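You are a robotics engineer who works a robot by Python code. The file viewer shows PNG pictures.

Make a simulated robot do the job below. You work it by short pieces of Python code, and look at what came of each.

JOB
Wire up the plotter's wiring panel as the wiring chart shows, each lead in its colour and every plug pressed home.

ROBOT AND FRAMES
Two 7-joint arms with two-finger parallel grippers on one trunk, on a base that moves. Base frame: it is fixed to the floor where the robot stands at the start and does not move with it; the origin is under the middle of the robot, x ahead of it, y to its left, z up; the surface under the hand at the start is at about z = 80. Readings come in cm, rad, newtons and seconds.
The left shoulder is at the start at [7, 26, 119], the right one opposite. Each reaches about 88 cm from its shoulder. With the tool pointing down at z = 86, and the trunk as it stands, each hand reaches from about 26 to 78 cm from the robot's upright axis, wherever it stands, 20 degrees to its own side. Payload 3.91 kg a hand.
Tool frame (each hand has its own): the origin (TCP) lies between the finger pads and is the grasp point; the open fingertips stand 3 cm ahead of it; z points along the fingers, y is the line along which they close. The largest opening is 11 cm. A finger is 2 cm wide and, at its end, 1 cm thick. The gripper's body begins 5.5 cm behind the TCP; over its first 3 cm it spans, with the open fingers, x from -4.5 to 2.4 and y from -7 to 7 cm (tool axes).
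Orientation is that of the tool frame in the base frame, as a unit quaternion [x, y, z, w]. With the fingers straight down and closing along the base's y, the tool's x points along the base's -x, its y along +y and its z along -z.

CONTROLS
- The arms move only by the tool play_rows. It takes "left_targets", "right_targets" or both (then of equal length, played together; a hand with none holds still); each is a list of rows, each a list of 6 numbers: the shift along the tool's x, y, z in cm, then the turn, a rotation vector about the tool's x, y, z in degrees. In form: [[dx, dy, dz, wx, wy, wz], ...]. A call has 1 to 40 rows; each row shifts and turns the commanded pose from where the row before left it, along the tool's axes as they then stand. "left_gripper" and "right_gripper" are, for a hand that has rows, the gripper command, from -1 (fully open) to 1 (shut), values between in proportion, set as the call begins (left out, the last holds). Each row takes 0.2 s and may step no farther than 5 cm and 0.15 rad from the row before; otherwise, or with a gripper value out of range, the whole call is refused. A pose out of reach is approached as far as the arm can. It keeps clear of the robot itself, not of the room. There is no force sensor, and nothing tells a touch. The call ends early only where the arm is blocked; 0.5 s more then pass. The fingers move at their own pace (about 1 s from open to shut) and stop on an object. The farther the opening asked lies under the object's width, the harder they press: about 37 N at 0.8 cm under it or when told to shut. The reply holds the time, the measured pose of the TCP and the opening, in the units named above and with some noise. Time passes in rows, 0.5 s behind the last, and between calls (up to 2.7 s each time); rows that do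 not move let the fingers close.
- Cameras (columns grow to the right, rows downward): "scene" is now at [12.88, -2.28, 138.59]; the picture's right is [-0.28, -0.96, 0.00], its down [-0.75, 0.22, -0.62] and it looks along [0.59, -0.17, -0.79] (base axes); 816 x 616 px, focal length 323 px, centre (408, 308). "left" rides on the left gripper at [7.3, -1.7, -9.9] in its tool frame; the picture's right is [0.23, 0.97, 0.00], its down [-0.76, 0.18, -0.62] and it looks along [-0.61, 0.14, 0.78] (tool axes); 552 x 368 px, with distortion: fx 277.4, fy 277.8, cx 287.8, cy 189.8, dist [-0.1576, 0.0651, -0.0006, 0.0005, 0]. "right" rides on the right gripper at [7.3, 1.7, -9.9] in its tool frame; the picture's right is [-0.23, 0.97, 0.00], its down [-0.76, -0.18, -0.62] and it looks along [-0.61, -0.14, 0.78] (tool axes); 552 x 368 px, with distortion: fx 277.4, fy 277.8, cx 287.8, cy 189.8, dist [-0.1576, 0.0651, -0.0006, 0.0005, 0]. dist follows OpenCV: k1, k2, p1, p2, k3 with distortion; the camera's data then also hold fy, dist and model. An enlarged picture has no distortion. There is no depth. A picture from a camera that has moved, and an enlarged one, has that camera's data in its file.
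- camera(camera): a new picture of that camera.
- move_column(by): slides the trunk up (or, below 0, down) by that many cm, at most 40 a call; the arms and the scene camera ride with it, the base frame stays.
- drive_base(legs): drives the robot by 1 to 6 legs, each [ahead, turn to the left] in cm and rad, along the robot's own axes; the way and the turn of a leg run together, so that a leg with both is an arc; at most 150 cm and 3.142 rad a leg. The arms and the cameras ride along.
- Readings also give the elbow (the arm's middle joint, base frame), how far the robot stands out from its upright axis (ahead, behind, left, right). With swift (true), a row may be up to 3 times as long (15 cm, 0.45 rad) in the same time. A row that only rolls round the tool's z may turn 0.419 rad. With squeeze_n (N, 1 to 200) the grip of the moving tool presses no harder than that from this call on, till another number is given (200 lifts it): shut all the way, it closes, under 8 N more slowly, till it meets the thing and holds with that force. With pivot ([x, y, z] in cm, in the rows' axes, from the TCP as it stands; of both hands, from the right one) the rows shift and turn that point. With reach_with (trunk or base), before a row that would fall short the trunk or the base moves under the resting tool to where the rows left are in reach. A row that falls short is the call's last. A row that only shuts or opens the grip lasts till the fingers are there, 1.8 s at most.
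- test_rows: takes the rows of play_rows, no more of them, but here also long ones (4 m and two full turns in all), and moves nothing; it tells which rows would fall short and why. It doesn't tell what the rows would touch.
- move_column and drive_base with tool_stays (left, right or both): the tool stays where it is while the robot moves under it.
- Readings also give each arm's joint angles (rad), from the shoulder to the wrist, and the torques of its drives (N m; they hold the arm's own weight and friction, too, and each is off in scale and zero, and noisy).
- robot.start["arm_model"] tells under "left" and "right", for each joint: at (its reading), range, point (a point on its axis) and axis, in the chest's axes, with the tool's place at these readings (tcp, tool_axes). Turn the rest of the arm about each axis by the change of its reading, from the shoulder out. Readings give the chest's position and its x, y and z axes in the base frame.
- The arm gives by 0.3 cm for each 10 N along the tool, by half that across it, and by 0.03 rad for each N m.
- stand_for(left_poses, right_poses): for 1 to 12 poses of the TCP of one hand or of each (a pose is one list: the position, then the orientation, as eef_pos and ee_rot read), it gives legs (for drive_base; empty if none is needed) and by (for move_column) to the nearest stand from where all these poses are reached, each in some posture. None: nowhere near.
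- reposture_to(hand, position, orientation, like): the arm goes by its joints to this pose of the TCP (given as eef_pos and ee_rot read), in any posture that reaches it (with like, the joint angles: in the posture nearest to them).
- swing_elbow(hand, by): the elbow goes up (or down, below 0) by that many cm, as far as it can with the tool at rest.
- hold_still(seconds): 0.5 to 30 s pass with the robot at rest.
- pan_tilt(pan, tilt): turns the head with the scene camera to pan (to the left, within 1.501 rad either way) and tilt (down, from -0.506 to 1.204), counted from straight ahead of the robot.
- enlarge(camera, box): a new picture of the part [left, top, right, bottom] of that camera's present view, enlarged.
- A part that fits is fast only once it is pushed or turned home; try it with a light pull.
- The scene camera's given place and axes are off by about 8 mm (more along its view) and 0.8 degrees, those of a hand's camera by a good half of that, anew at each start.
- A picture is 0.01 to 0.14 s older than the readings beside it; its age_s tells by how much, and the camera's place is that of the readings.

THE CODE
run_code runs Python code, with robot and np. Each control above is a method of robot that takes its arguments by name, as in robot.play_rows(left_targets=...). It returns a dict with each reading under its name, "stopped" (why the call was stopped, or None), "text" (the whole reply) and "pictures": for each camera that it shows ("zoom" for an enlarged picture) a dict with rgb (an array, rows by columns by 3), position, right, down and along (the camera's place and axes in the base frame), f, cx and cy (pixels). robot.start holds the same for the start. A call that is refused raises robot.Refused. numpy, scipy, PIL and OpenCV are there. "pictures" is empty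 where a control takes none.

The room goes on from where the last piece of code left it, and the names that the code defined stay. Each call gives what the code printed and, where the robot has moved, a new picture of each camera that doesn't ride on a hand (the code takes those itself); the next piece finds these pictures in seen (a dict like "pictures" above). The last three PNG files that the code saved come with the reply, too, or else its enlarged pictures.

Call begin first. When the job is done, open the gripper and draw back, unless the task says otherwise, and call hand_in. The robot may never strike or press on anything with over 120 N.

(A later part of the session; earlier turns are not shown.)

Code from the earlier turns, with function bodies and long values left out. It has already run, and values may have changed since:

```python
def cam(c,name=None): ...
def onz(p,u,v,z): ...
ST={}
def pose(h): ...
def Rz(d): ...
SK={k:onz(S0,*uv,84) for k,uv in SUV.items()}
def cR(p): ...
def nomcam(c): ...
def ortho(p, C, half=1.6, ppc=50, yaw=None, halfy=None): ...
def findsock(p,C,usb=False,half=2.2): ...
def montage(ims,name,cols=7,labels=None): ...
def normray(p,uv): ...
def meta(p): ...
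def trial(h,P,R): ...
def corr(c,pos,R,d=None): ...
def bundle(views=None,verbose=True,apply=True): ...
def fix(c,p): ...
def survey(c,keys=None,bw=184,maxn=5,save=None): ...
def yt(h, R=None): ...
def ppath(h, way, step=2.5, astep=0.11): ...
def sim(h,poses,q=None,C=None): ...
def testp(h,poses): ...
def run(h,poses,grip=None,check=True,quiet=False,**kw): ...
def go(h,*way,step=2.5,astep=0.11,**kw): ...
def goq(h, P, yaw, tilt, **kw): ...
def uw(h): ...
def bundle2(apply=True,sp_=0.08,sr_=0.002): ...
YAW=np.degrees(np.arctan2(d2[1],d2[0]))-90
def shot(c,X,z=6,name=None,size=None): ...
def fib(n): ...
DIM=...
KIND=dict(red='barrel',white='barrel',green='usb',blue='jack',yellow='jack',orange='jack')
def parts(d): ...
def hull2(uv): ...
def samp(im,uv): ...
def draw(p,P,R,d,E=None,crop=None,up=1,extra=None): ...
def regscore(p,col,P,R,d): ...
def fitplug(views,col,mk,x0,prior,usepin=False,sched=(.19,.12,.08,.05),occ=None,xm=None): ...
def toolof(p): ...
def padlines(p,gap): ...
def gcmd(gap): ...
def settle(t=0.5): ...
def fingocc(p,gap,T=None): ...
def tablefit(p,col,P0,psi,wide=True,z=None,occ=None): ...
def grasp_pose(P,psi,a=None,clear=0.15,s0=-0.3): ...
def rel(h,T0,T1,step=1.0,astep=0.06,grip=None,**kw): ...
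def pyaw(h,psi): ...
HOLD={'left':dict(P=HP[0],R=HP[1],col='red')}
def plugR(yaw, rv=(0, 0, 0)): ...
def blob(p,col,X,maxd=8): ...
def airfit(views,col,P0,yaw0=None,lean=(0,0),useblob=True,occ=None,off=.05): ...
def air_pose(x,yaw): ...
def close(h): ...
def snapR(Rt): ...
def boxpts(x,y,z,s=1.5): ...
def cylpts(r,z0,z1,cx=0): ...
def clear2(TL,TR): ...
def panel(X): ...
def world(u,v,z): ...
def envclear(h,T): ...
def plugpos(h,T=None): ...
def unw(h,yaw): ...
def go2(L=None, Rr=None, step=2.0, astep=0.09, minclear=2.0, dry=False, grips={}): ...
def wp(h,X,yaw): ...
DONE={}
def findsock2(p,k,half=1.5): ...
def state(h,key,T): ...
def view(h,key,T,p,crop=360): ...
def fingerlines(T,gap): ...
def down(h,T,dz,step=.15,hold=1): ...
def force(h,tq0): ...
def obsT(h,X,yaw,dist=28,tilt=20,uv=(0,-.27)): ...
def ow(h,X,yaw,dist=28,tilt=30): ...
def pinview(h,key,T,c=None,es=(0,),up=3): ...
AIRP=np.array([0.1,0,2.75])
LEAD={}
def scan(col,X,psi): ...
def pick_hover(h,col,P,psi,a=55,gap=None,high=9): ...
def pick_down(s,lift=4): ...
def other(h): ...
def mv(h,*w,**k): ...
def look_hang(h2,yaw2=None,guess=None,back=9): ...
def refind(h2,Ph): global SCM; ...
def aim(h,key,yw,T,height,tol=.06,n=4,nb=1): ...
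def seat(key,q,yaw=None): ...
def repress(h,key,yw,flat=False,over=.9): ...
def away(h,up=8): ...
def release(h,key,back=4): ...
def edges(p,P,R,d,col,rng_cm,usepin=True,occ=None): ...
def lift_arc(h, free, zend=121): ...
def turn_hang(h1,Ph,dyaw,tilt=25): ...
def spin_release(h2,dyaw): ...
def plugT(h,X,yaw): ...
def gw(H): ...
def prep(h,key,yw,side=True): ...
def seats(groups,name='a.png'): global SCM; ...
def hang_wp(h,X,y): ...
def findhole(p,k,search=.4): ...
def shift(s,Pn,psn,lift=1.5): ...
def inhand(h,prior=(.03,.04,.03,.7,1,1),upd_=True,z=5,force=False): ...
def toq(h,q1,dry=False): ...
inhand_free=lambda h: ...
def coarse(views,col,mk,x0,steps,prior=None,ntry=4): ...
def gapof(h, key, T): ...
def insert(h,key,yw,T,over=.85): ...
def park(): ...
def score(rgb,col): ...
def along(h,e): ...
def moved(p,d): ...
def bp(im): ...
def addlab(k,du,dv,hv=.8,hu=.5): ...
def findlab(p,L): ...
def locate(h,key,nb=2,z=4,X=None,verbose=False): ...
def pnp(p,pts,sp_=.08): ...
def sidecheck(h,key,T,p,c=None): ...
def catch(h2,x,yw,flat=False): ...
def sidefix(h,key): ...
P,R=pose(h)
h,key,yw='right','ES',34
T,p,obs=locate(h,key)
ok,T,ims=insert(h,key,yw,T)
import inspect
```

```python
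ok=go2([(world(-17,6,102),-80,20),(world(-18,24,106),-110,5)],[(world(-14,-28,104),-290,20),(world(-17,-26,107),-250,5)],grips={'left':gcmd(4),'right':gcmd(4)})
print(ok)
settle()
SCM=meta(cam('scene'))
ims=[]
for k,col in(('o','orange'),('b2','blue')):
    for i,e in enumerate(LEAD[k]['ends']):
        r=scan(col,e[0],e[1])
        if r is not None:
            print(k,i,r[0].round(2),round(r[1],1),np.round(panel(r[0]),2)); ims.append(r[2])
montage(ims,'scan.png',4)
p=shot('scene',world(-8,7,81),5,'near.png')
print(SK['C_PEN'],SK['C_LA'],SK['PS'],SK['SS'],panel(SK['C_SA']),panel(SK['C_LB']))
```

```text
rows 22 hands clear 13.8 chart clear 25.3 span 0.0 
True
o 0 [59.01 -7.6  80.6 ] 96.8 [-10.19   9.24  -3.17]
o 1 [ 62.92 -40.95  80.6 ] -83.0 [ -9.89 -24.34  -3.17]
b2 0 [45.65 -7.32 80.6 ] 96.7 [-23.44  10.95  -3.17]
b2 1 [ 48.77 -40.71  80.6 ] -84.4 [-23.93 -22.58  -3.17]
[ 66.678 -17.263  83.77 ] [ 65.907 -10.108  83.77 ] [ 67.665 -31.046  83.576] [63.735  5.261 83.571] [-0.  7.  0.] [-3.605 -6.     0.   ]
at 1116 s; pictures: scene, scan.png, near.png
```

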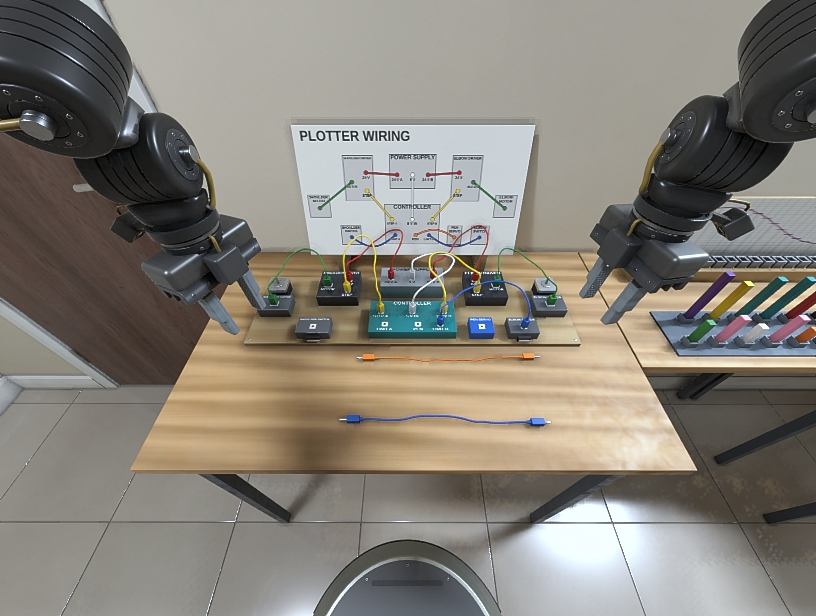

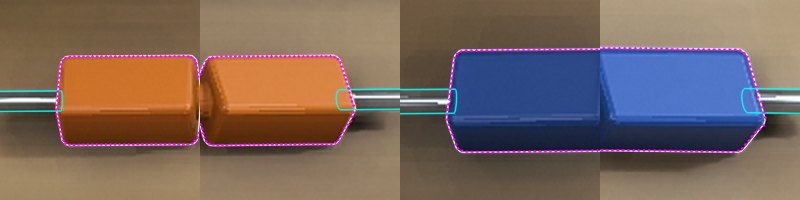

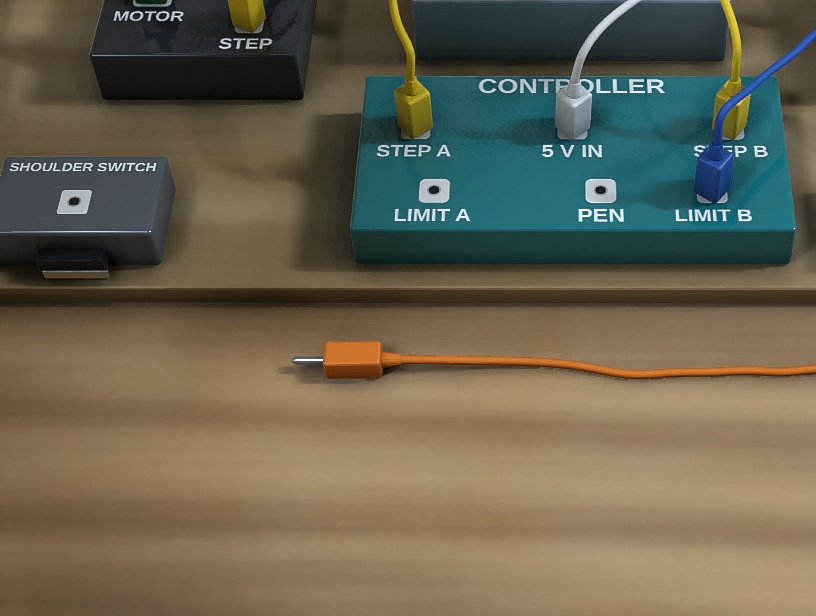

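```python
print(np.round(panel(onz(p,352,304,80.0)),2), np.round(panel(onz(p,352,289,81.0)),2), np.round(panel(onz(p,400,231,83.77)),2), np.round(panel(onz(p,352,360,80.6)),2))
print(DIM[KIND['orange']])
ok=mv('right',(world(-16,-8,106),-200,5),(world(-18,0,104),-110,-15),(world(-14,7,99),-84,-25))
print(ok)
settle()
P0=np.array([59.01,-7.6,80.6])
p=shot('right',P0,4,'hov.png')
sc=score(p['rgb'],'orange')
from PIL import Image
Image.fromarray((np.clip(sc,0,1)*255).astype(np.uint8)).save('sc.png')
```

```text
[-6.93  9.63 -3.77] [-6.84  9.54 -2.77] [-5.81  7.35 -0.  ] [-10.2    9.3   -3.17]
{'L': 2.4, 'W': 1.2, 'H': 1.2, 'rb': 0.14, 'Lp': 1.4, 'r': 0.175, 'tl': 0.25, 'tr': 0.45}
   rows 40 hands clear 4.7 chart clear 26.5 span 0.0 
True
at 1125 s; pictures: scene, hov.png, sc.png
```

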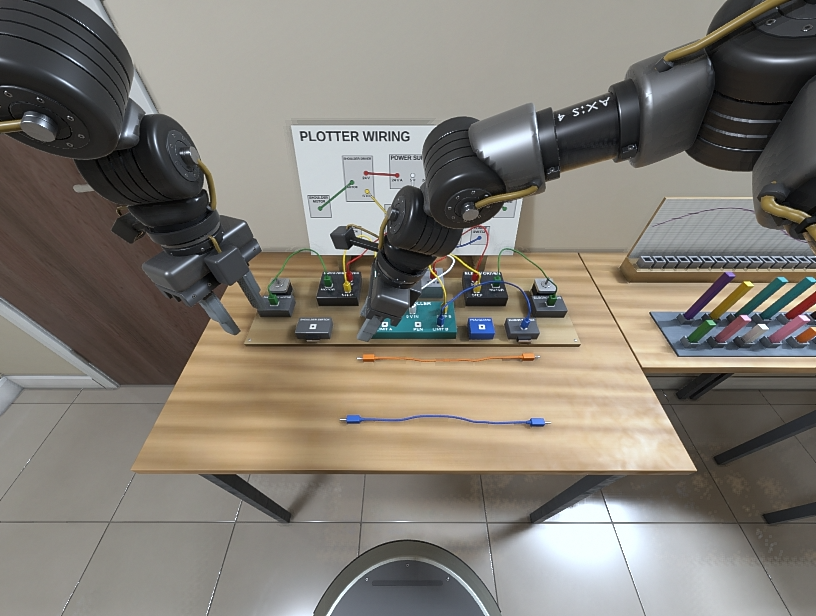

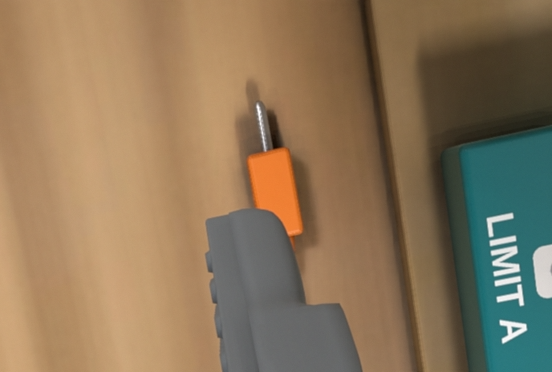

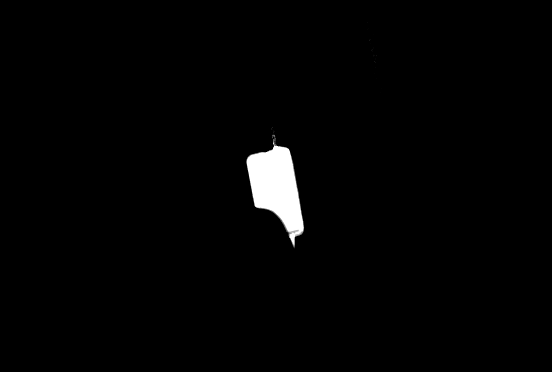

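```python
s=pick_hover('right','orange',P0,96.8,a=25,high=9)
montage(s['ims'],'hov.png',1)
p=shot('scene',world(-9,7,83),4,'near.png')
```

```text
rows 6 hands clear 4.7 chart clear 22.0 span 0.0 
   rows 7 hands clear 6.6 chart clear 21.4 span 0.0 
   hover fit [58.895 -7.628 80.6  ] 97.1 61 0.95
at 1129 s; pictures: scene, hov.png, near.png
```

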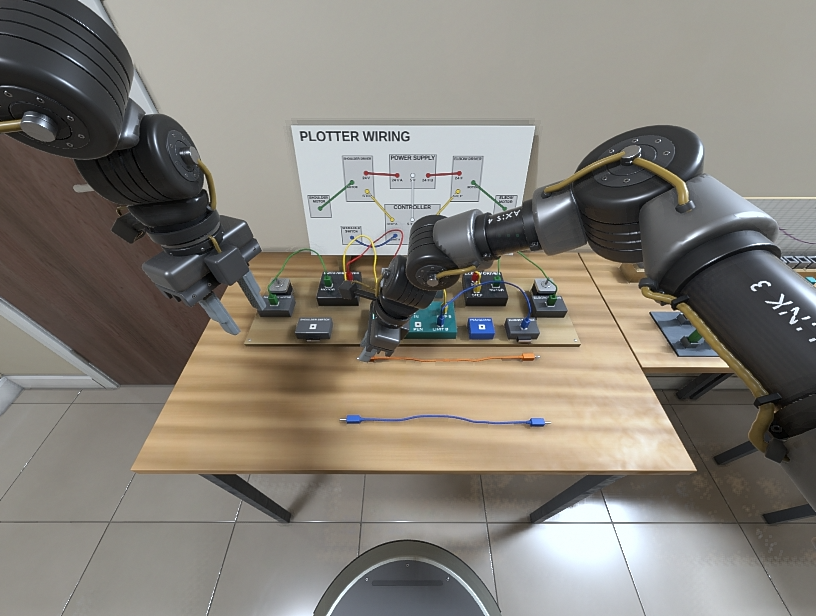

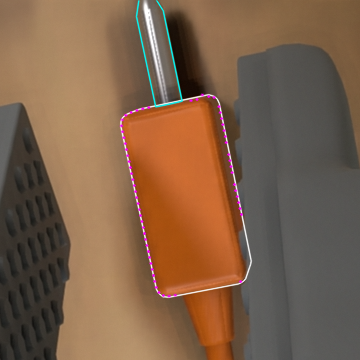

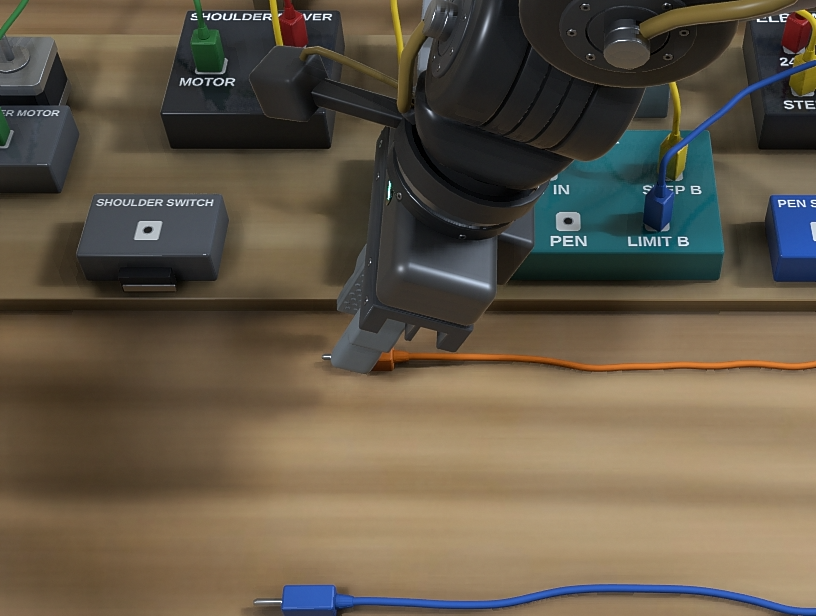

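```python
Pn=world(-17,9.0,80.6)
ims=shift(s,Pn,98)
montage(ims,'hov.png',3)
p=shot('scene',world(-14,2,81),3,'near.png')
```

```text
fit [58.948 -7.591 80.6  ] 96.8 76 0.95 off [0.09 0.05 0.63] reading z off 0.62
   fit [58.99  -7.621 80.6  ] 97.0 76 0.95 off [-0.05 -0.01  0.01] reading z off 0.03
gap 1.06
   inhand right d [ 0.04 -0.04  0.04 -0.21 -0.    0.3 ] P [-0.579 -0.043  2.713] dir [0.905 0.005 0.426] pitch 25.2 41 0.88
   size-based minus prior depth -0.06 -> [-0.538 -0.032  2.644]
   rows 8 hands clear 9.3 chart clear 21.8 span 0.0 
   rows 2 hands clear 8.8 chart clear 28.0 span 0.0
at 1143 s; pictures: scene, hov.png, near.png
```

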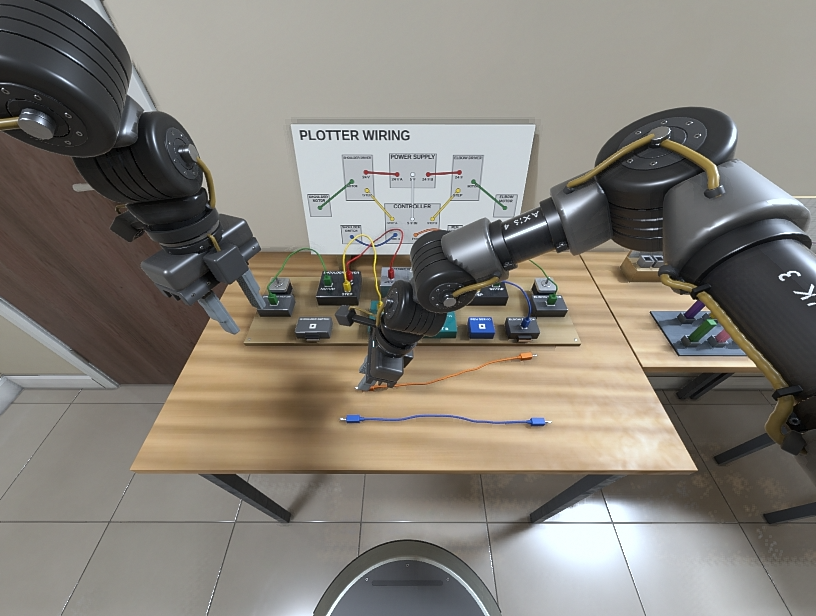

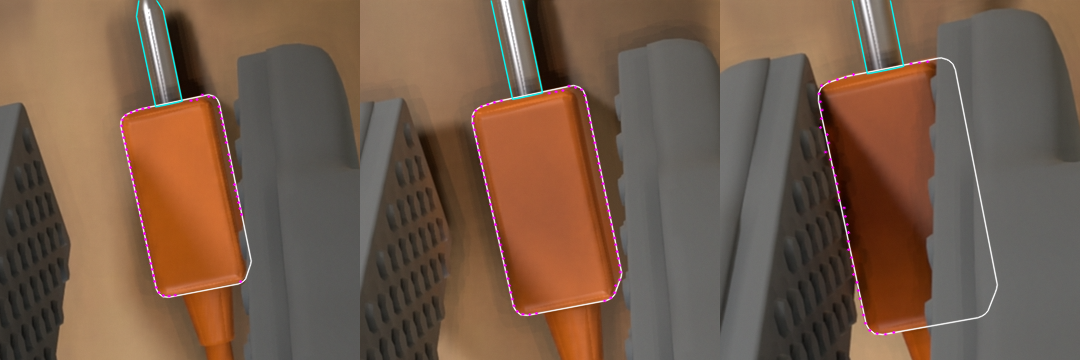

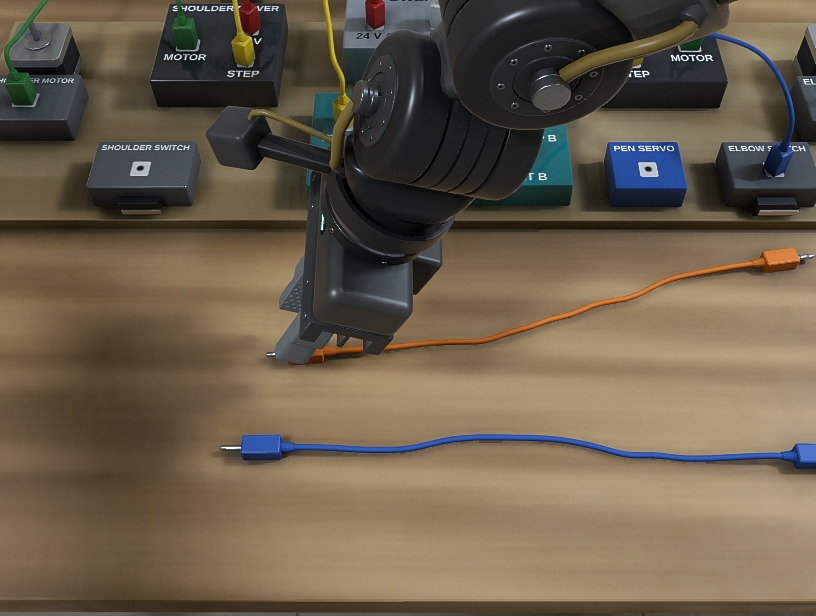

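```python
ok=mv('right',(world(-17,7,92),-82,-30))
s=pick_hover('right','orange',Pn,98,a=55,high=7)
montage(s['ims'],'hov.png',1)
p=shot('scene',world(-14,2,81),3,'near.png')
```

```text
rows 5 hands clear 8.4 chart clear 28.1 span 0.0 
   rows 7 hands clear 8.8 chart clear 28.0 span 0.0 
   rows 6 hands clear 14.9 chart clear 27.6 span 0.0 
   hover fit [ 52.735 -10.987  80.6  ] 101.1 13 0.85
at 1149 s; pictures: scene, hov.png, near.png
```

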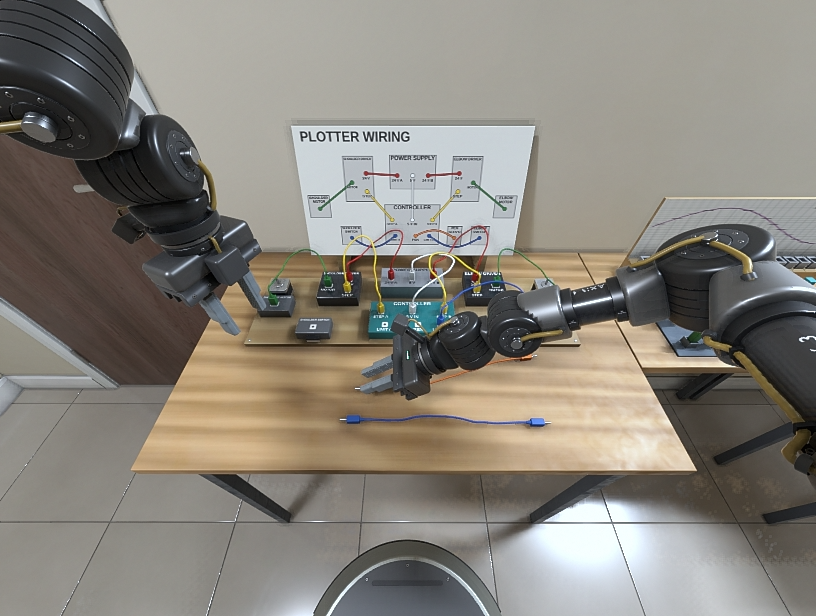

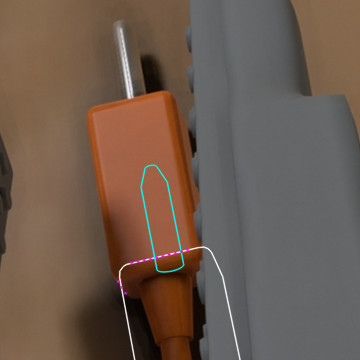

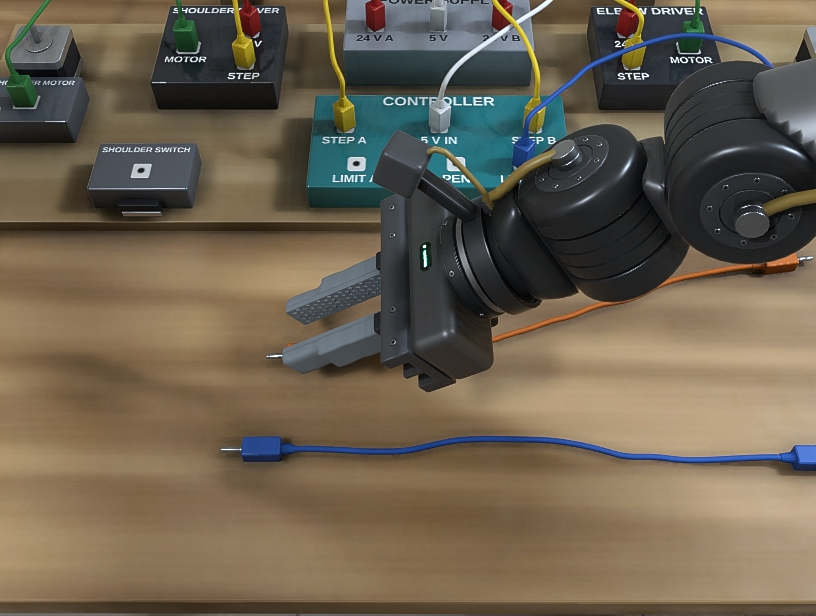

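```python
p=shot('right',Pn,5,'hov.png')
a=p['rgb'].astype(np.float32)
def hs(px):
    R,G,B=px; return np.round([R,G,B,60*(G-B)/max(R-B,1),(R-B)/(R+5),(R-G)/(R+5)],2)
for (x,y) in [(276,140),(280,200),(270,260),(300,290),(200,100),(180,300),(230,300),(245,350),(300,60),(350,330),(420,100),(260,40),(310,340)]:
    print((x,y),hs(a[y-2:y+3,x-2:x+3].reshape(-1,3).mean(0)))
```

```text
(276, 140) [178.96 106.96  75.12  18.4    0.56   0.39]
(280, 200) [171.4  102.92  74.56  17.57   0.55   0.39]
(270, 260) [141.68  83.32  59.96  17.15   0.56   0.4 ]
(300, 290) [79.44 35.08  4.84 24.32  0.88  0.53]
(200, 100) [131.56 104.16  79.84  28.21   0.38   0.2 ]
(180, 300) [134.24 106.36  82.48  27.68   0.37   0.2 ]
(230, 300) [76.36 61.12 48.4  27.3   0.34  0.19]
(245, 350) [46.8  33.36 23.28 25.71  0.45  0.26]
(300, 60) [116.04  90.8   69.72  27.31   0.38   0.21]
(350, 330) [ 108.32  110.12  112.8  -160.8    -0.04   -0.02]
(420, 100) [92.4  91.72 90.48 38.75  0.02  0.01]
(260, 40) [102.92  82.68  61.04  31.     0.39   0.19]
(310, 340) [112.48  51.12   8.8   24.49   0.88   0.52]
at 1149 s; pictures: hov.png
```

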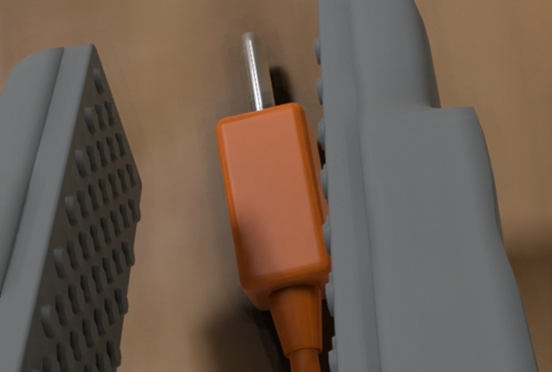

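```python
_sc4=score
OTH=[.27]
def score(rgb,col):
    if col!='orange': return _sc4(rgb,col)
    a=rgb.astype(np.float32);R,G,B=a[...,0],a[...,1],a[...,2]
    hue=60*(G-B)/np.maximum(R-B,1)
    return np.clip(((R-G)/(R+5)-OTH[0])/.1,0,1)*np.clip((hue-7)/4,0,1)
Image.fromarray((np.clip(score(p['rgb'],'orange'),0,1)*255).astype(np.uint8)).save('sc.png')
P,psi,info,im=tablefit(p,'orange',Pn,98,occ=fingocc(p,ST['right_finger_gap']));print(P,psi,info['n'],info['inl'],Pn)
montage([im],'hov.png',1)
s.update(P=P,psi=psi,T=toolof(p),ims=[im])
```

```text
[52.232 -8.83  80.6  ] 100.17724766243671 60 0.93 [52.264 -8.567 80.6  ]
at 1149 s; pictures: sc.png, hov.png
```

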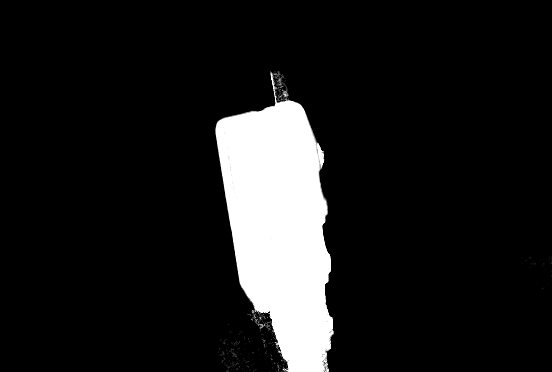

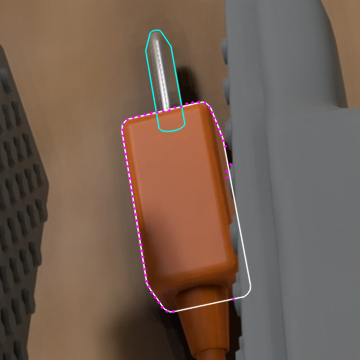

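```python
ims=pick_down(s)
montage(ims,'hov.png',3)
print(HOLD['right'])
```

```text
fit [52.228 -8.706 80.6  ] 99.6 60 0.95 off [0.1  0.06 0.68] reading z off 0.60
   fit [52.138 -8.717 80.6  ] 99.6 60 1.0 off [ 0.02 -0.02 -0.05] reading z off 0.00
gap 1.05
   inhand right d [ 0.01 -0.04 -0.01  0.04  0.02 -0.12] P [-0.367 -0.036  2.969] dir [ 0.575 -0.002  0.818] pitch 54.9 47 0.91
   size-based minus prior depth -0.09 -> [-0.331 -0.026  2.906]
{'P': array([-0.331, -0.026,  2.906]), 'R': array([[ 0.575, -0.001,  0.818],
       [-0.002, -1.   ,  0.   ],
       [ 0.818, -0.002, -0.575]]), 'col': 'orange'}
at 1157 s; pictures: scene, hov.png
```

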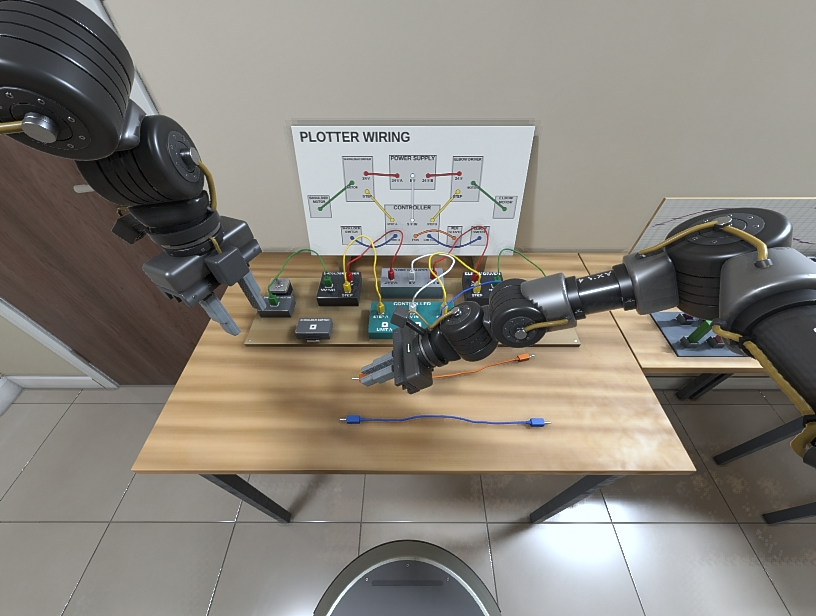

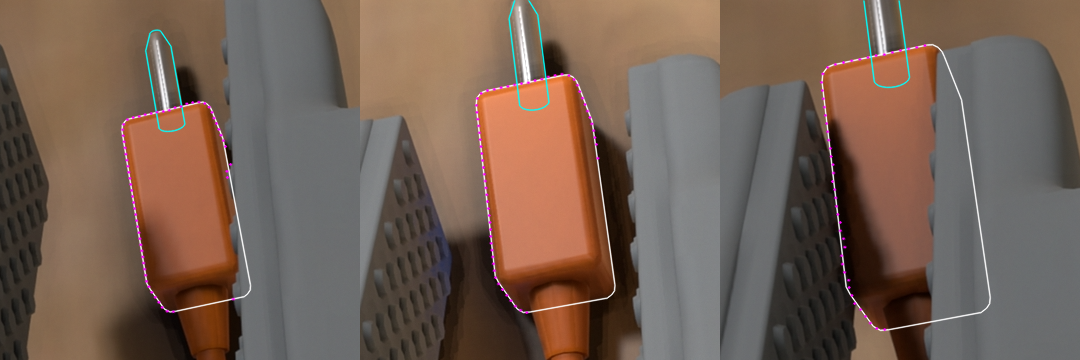

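```python
h='right';u=uw(h)
ok=mv(h,(world(-20,1,97),u,-55),(world(-20,-5,110),u,-48),(world(-20,-8,121),u,-40))
settle();p=shot('scene',world(-16,-8,92),2,'a.png')
X=world(-16,0,95)
if ok: ok=mv('right',(world(-17,-5,122),-180,-10),hang_wp('right',X,62))
print(ok)
if ok:
    r=look_hang('left',guess=X)
    x,ims=r;print(x);montage(ims,'b.png',3)
```

```text
rows 27 hands clear 15.9 chart clear 27.7 span 0.0 
   rows 50 hands clear 17.3 chart clear 38.2 span 0.0 
True
   rows 14 hands clear 16.9 chart clear 31.0 span 0.0 
   blob [ 53.333 -17.191  94.843] [0.05 0.05] guess [ 54.227 -17.407  95.   ]
   air [ 53.373 -17.175  94.748] yaw/lean [38.9  0.6  0.8] off [-0.054 -0.032  0.   ] 156 0.94 sd [0.05 0.07 0.03 0.56 0.45 0.44]
[ 53.373 -17.175  94.748  38.901   0.625   0.772  -0.054  -0.032   0.   ]
at 1179 s; pictures: scene, a.png, b.png
```

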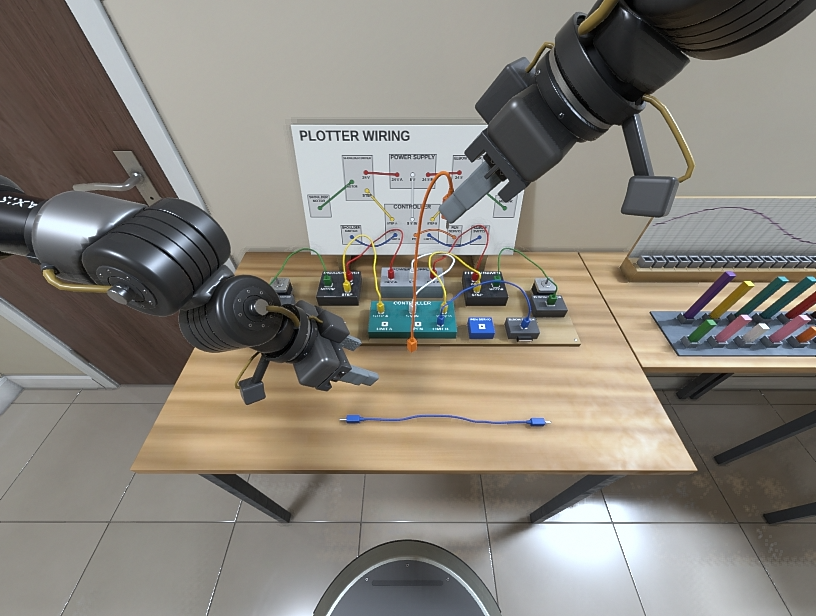

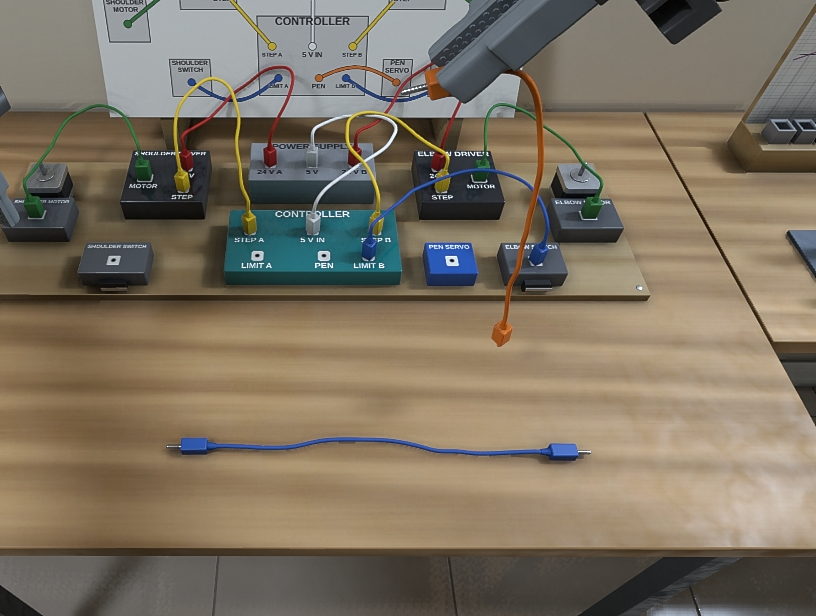

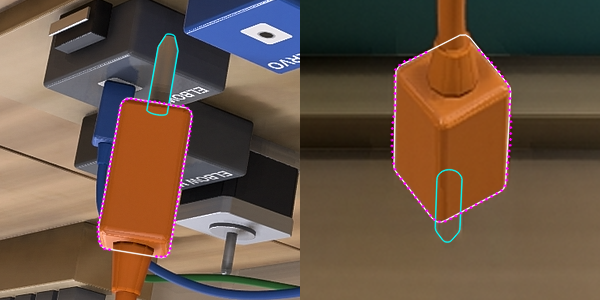

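```python
d=x[:3]-plugpos('right');print(d,np.degrees(np.arctan2(d[1],d[0])),yt('right'))
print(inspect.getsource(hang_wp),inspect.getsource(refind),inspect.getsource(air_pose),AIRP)
p=shot('scene',world(-16,-2,118),3,'a.png')
```

```text
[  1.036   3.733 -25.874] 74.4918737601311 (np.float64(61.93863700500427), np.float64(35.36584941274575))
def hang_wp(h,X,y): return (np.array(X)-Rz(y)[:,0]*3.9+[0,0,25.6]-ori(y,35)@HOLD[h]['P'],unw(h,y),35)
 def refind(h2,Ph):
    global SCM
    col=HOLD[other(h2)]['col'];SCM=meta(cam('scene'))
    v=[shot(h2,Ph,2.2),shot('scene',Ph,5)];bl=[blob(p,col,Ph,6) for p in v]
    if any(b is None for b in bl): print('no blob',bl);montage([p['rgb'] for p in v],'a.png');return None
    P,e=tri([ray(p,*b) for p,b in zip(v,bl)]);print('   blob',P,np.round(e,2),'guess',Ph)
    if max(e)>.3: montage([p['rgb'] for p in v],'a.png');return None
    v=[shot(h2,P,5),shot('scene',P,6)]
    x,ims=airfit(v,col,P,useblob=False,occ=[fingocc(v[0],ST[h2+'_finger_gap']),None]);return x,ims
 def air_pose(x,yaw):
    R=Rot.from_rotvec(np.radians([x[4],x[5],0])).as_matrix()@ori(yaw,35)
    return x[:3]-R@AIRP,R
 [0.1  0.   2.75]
at 1179 s; pictures: a.png
```

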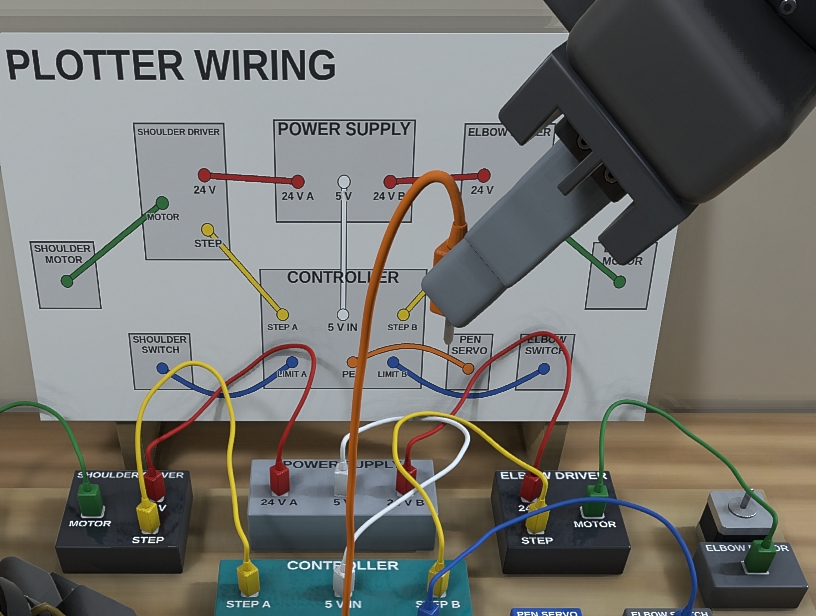

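```python
ims=catch('left',x,x[3]-90)
montage(ims,'b.png',4)
print(HOLD['left'])
```

```text
rows 2 hands clear 13.5 chart clear 33.7 span 0.0 
   air [ 53.513 -17.108  94.782] yaw/lean [-50.5   0.2   1. ] off [-0.142 -0.108 -0.087] 154 0.97 sd [0.05 0.05 0.03 0.61 0.43 0.48]
   in tool [0.077 0.031 2.675] [ 0.   -0.24  0.04  0.15  0.09 -0.21] 81 1.0
gap 1.1
   inhand left d [ 0.01  0.03 -0.02  0.01 -0.03  0.19] P [0.089 0.028 2.691] dir [0.576 0.003 0.817] pitch 54.8 45 0.91
   size-based minus prior depth -0.09 -> [0.127 0.019 2.629]
{'P': array([0.127, 0.019, 2.629]), 'R': array([[ 0.576,  0.001,  0.817],
       [ 0.003, -1.   , -0.001],
       [ 0.817,  0.003, -0.576]]), 'col': 'orange', 'flat': False}
at 1187 s; pictures: scene, b.png
```

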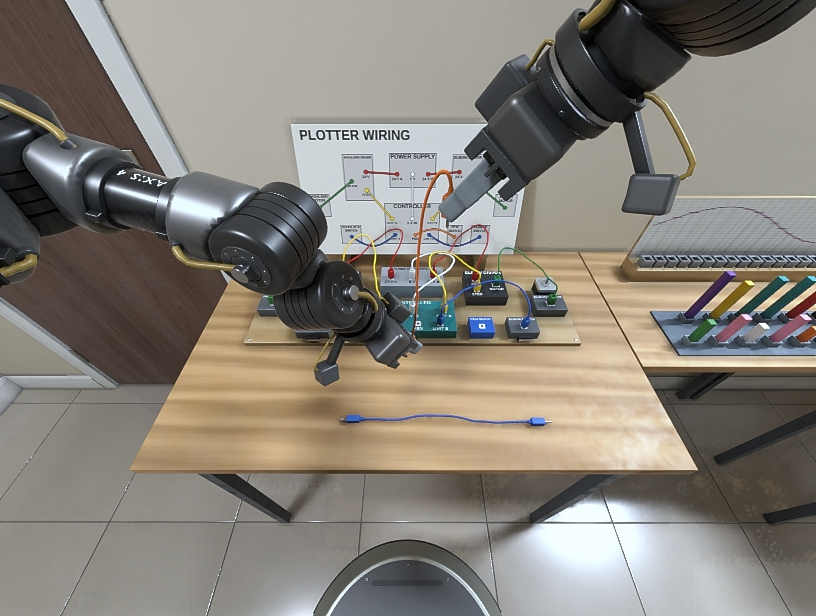

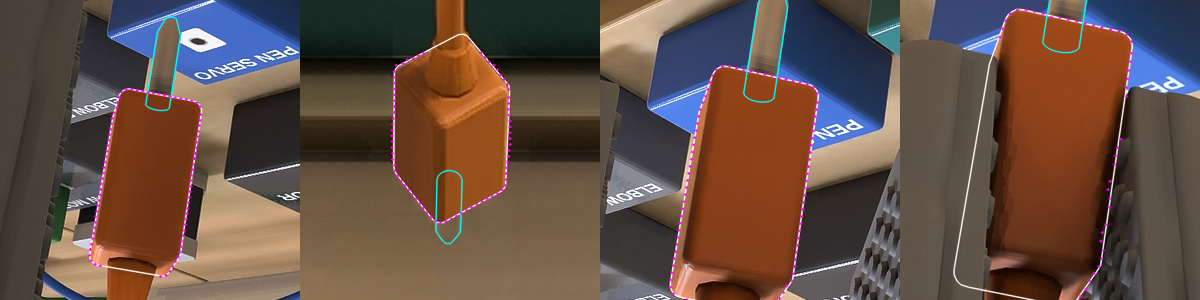

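```python
h,key,yw='left','C_PEN',-22
ok=go2([wp('left',world(-16,0.3,93.6),-46),wp('left',world(-12,0,93),-34),wp('left',SK[key]+[0,0,6],yw)],
       [wp('right',world(-18,-12,114),60),wp('right',world(-16,-17,104),56),wp('right',world(-12,-18,92.5),52)])
print(ok)
if ok:
    settle();SCM=meta(cam('scene'));p=shot('scene',world(-4,-6,90),3,'a.png')
    T,ims=prep(h,key,yw);montage(ims,'b.png',2)
```

```text
rows 25 hands clear 9.7 chart clear 19.7 span 25.9 
True
   rows 5 hands clear 10.6 chart clear 19.4 span 19.9 
   inhand left d [ 0.   -0.    0.01  0.05  0.01  0.13] P [0.115 0.018 2.627] dir [0.577 0.005 0.817] pitch 54.8 50 0.88
   loc left ['C_PEN', 'C_LA'] +11 d [-0.01 -0.15 -0.06] res 0.5 sd 0.02
    [-0.11  0.01  2.74] [-0.11  0.01  1.34] 0.4
   loc right ['C_LA', 'C_PEN', 'PS'] +13 d [-0.05  0.15  0.03] res 0.7 sd 0.03
   side: along ray -0.03, across 0.02 16 1.0 sd [0.01 0.01]
at 1195 s; pictures: scene, a.png, b.png
```

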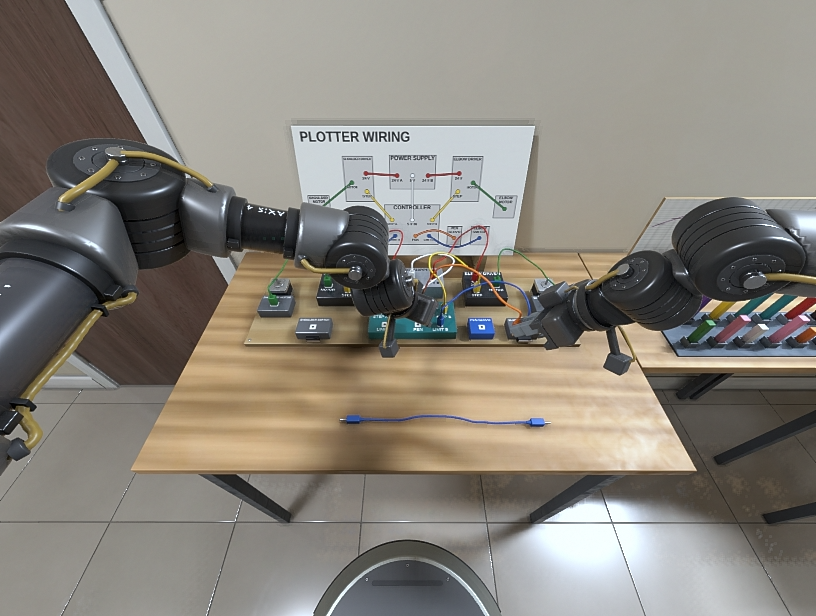

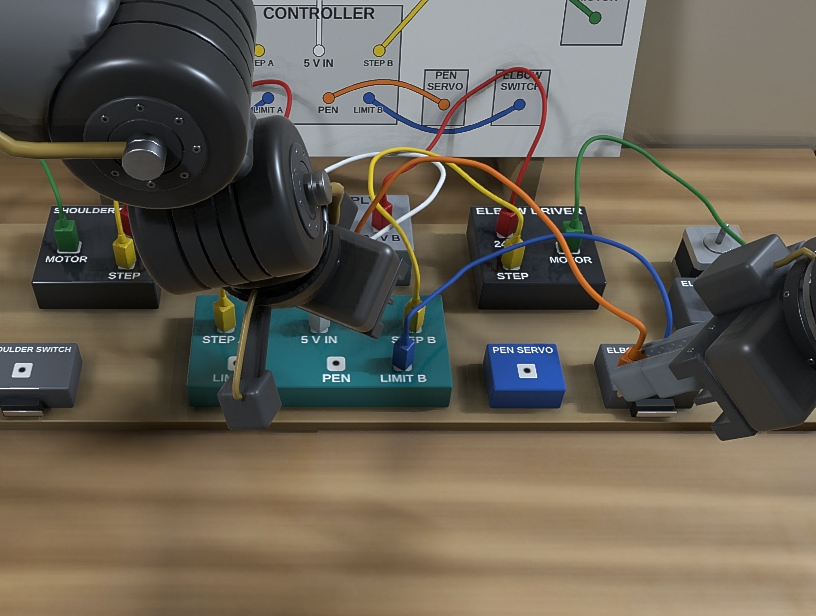

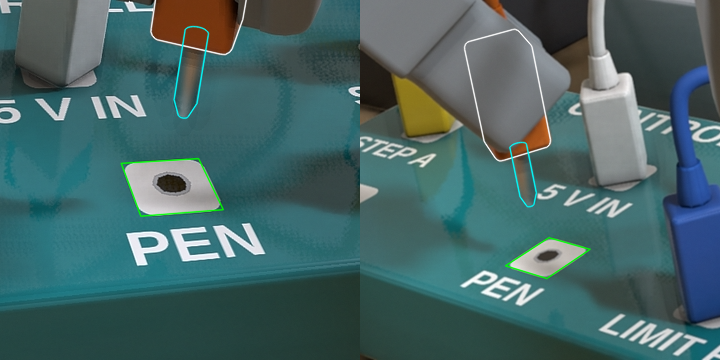

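```python
T,p,obs=locate(h,key)
ok,T,ims=insert(h,key,yw,T)
print(ok);montage(ims,'b.png',3)
```

```text
loc left ['C_PEN', 'C_LA'] +11 d [-0.01 -0.15 -0.06] res 0.5 sd 0.02
   loc left ['C_PEN', 'C_LA'] +9 d [-0.14 -0.07  0.  ] res 0.4 sd 0.02
   face [0.   0.06 2.01] tip [0.01 0.06 0.61] lean 0.4
   loc left ['C_LA'] +11 d [-0.02 -0.04  0.02] res 0.3 sd 0.02
   stage1 [-0.01 -0.01  0.7 ] [ 0.   -0.02 -0.7 ] [ 0.6 -2.8  1.9]
   loc left ['C_LA'] +11 d [-0.15 -0.05 -0.05] res 0.3 sd 0.02
   stage2 [-0.01 -0.02  0.01] gap 0.01 lean 1.1 [ 2.3 -1.6 11.6]
   loc left ['C_LA'] +11 d [-0.04 -0.04  0.03] res 0.2 sd 0.02
   more   [-0.01 -0.01  0.01] gap 0.01 [ 1.8 -3.5 13.7]
   inhand left d [ 0.   -0.01  0.01  0.11 -0.03  0.42] P [0.107 0.007 2.629] dir [0.578 0.013 0.816] pitch 54.7 49 0.94
   after in-hand refit gap 0.01
True
at 1205 s; pictures: scene, b.png
```

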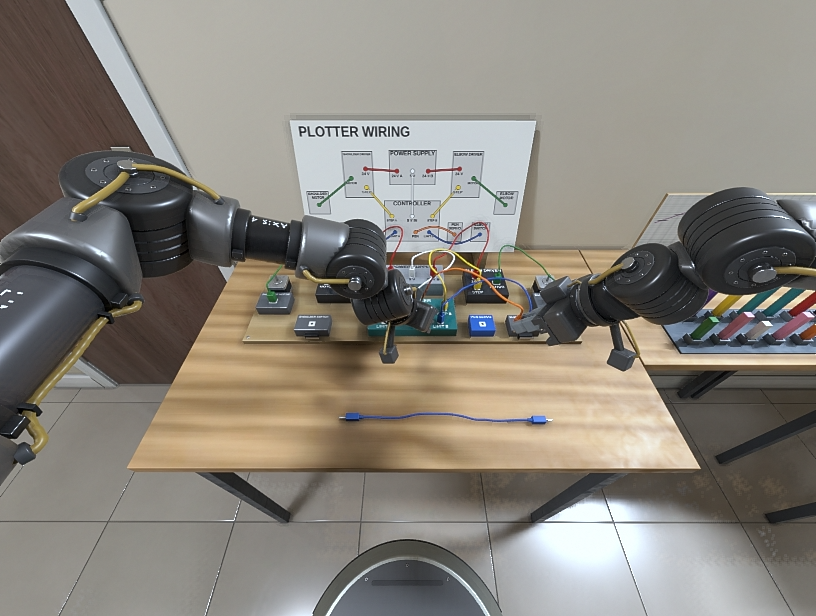

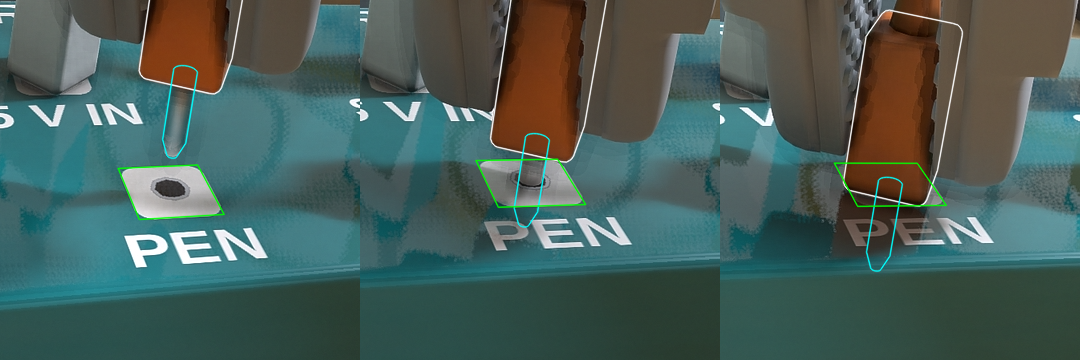

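```python
release(h,key);away(h,8)
h,key,yw='right','PS',42
ok=go2([(world(-13,3,97),-45,35),(world(-13,4,96),-58,35)],[wp('right',world(-9,-16.5,91.5),46),wp('right',SK[key]+[0,0,6],yw)])
print(ok)
if ok:
    mv('left',(world(-13,4,96),-58,35),grips={'left':gcmd(10)})
    settle();SCM=meta(cam('scene'));p=shot('scene',world(-4,-10,90),3,'a.png')
    T,ims=prep(h,key,yw);montage(ims,'b.png',2)
```

```text
rows 7 hands clear 11.2 chart clear 21.8 span 0.0 
   rows 12 hands clear 10.4 chart clear 20.4 span 0.0 
True
   rows 1 hands clear 12.9 chart clear 26.2 span 0.0 
   rows 5 hands clear 12.2 chart clear 20.1 span 0.0 
   inhand right d [ 0.    0.01  0.01  0.06 -0.01 -0.21] P [-0.346 -0.018  2.902] dir [ 0.576 -0.006  0.817] pitch 54.8 47 1.0
   loc right ['PS'] +14 d [-0.02  0.09  0.04] res 0.5 sd 0.02
    [-0.15  0.01  2.8 ] [-0.14  0.    1.4 ] 0.4
   loc left ['PS', 'C_LA'] +11 d [-0.04 -0.17  0.03] res 0.6 sd 0.03
   side: along ray 0.04, across -0.01 53 0.94 sd [0.01 0.01]
   applied
at 1216 s; pictures: scene, a.png, b.png
```

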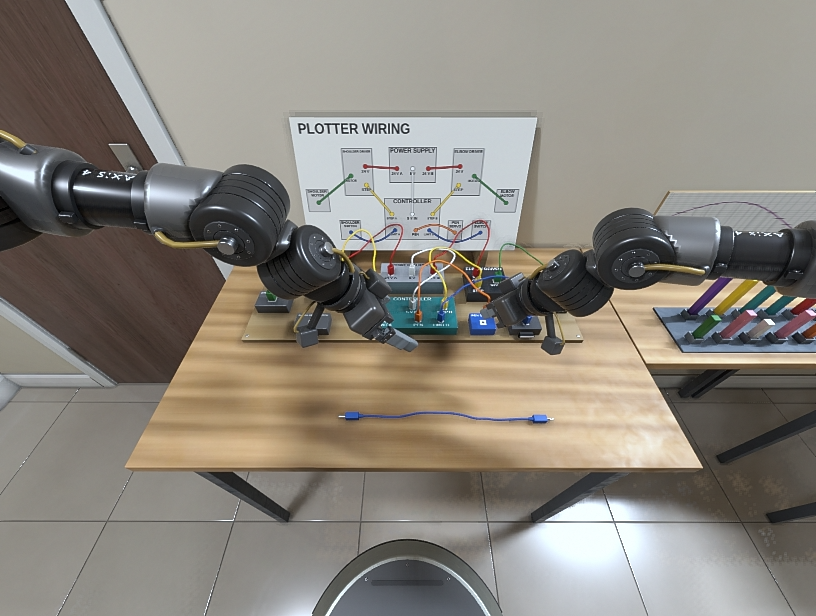

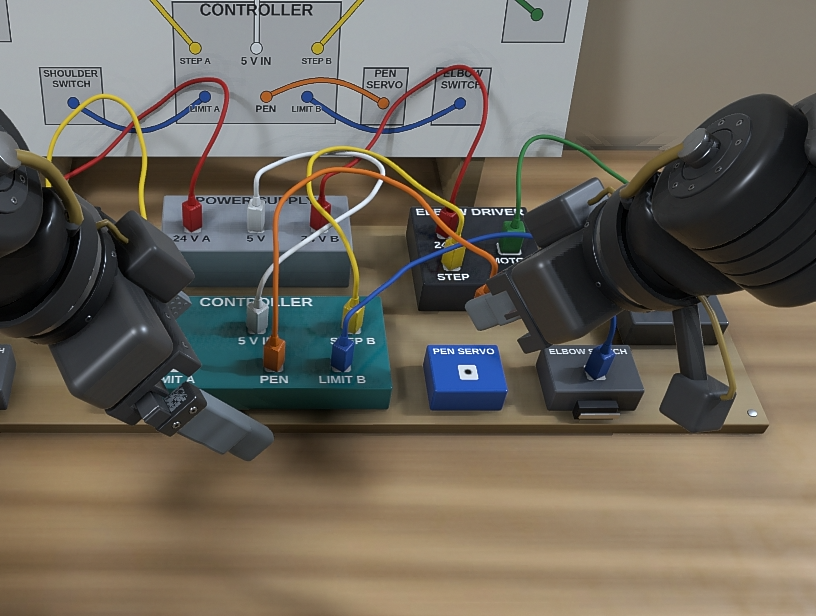

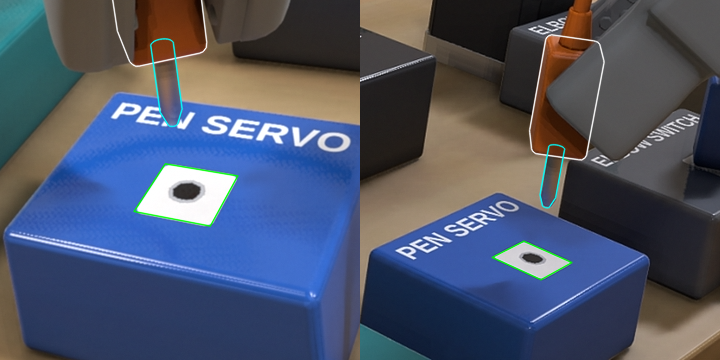

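```python
T,p,obs=locate(h,key)
ok,T,ims=insert(h,key,yw,T)
print(ok)
q=shot('left',SK[key]+[0,0,1],6)
montage(ims+[q['rgb'][6:366,96:456]],'b.png',4)
```

```text
loc right ['PS'] +14 d [-0.02  0.1   0.04] res 0.5 sd 0.02
   loc right ['PS'] +4 d [-0.03 -0.05 -0.03] res 0.5 sd 0.03
   face [-0.07  0.05  1.9 ] tip [-0.08  0.04  0.5 ] lean 0.4
   loc right ['PS'] +4 d [ 0.02  0.11 -0.04] res 0.2 sd 0.03
   face [ 0.07 -0.06  1.96] tip [ 0.06 -0.06  0.56] lean 0.4
   loc right ['PS'] +4 d [-0.06 -0.04 -0.06] res 0.3 sd 0.03
   face [ 0.   -0.06  1.93] tip [-0.   -0.07  0.53] lean 0.4
   loc right ['PS'] +3 d [-0.13 -0.02  0.09] res 0.5 sd 0.03
   face [-0.09  0.02  1.9 ] tip [-0.09  0.01  0.5 ] lean 0.4
   loc right [] +10 d [0.07 0.04 0.02] res 0.9 sd 0.02
   stage1 [0.   0.01 0.84] [ 0.    0.01 -0.56] [ 1.4 -0.9  4. ]
   loc right [] +8 d [-0.08  0.05  0.11] res 0.6 sd 0.03
   stage2 [0.01 0.01 0.  ] gap 0.01 lean 0.6 [-0.4 -2.9 17.8]
   loc right [] +9 d [ 0.    0.01 -0.07] res 0.4 sd 0.02
   more   [-0.01  0.02  0.01] gap 0.01 [-0.6 -4.9 21.4]
   inhand right d [-0.    0.1   0.   -0.08  0.03  0.2 ] P [-0.373  0.08   2.945] dir [ 0.575 -0.002  0.818] pitch 54.9 35 0.83
   after in-hand refit gap 0.01
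True
at 1228 s; pictures: scene, b.png
```

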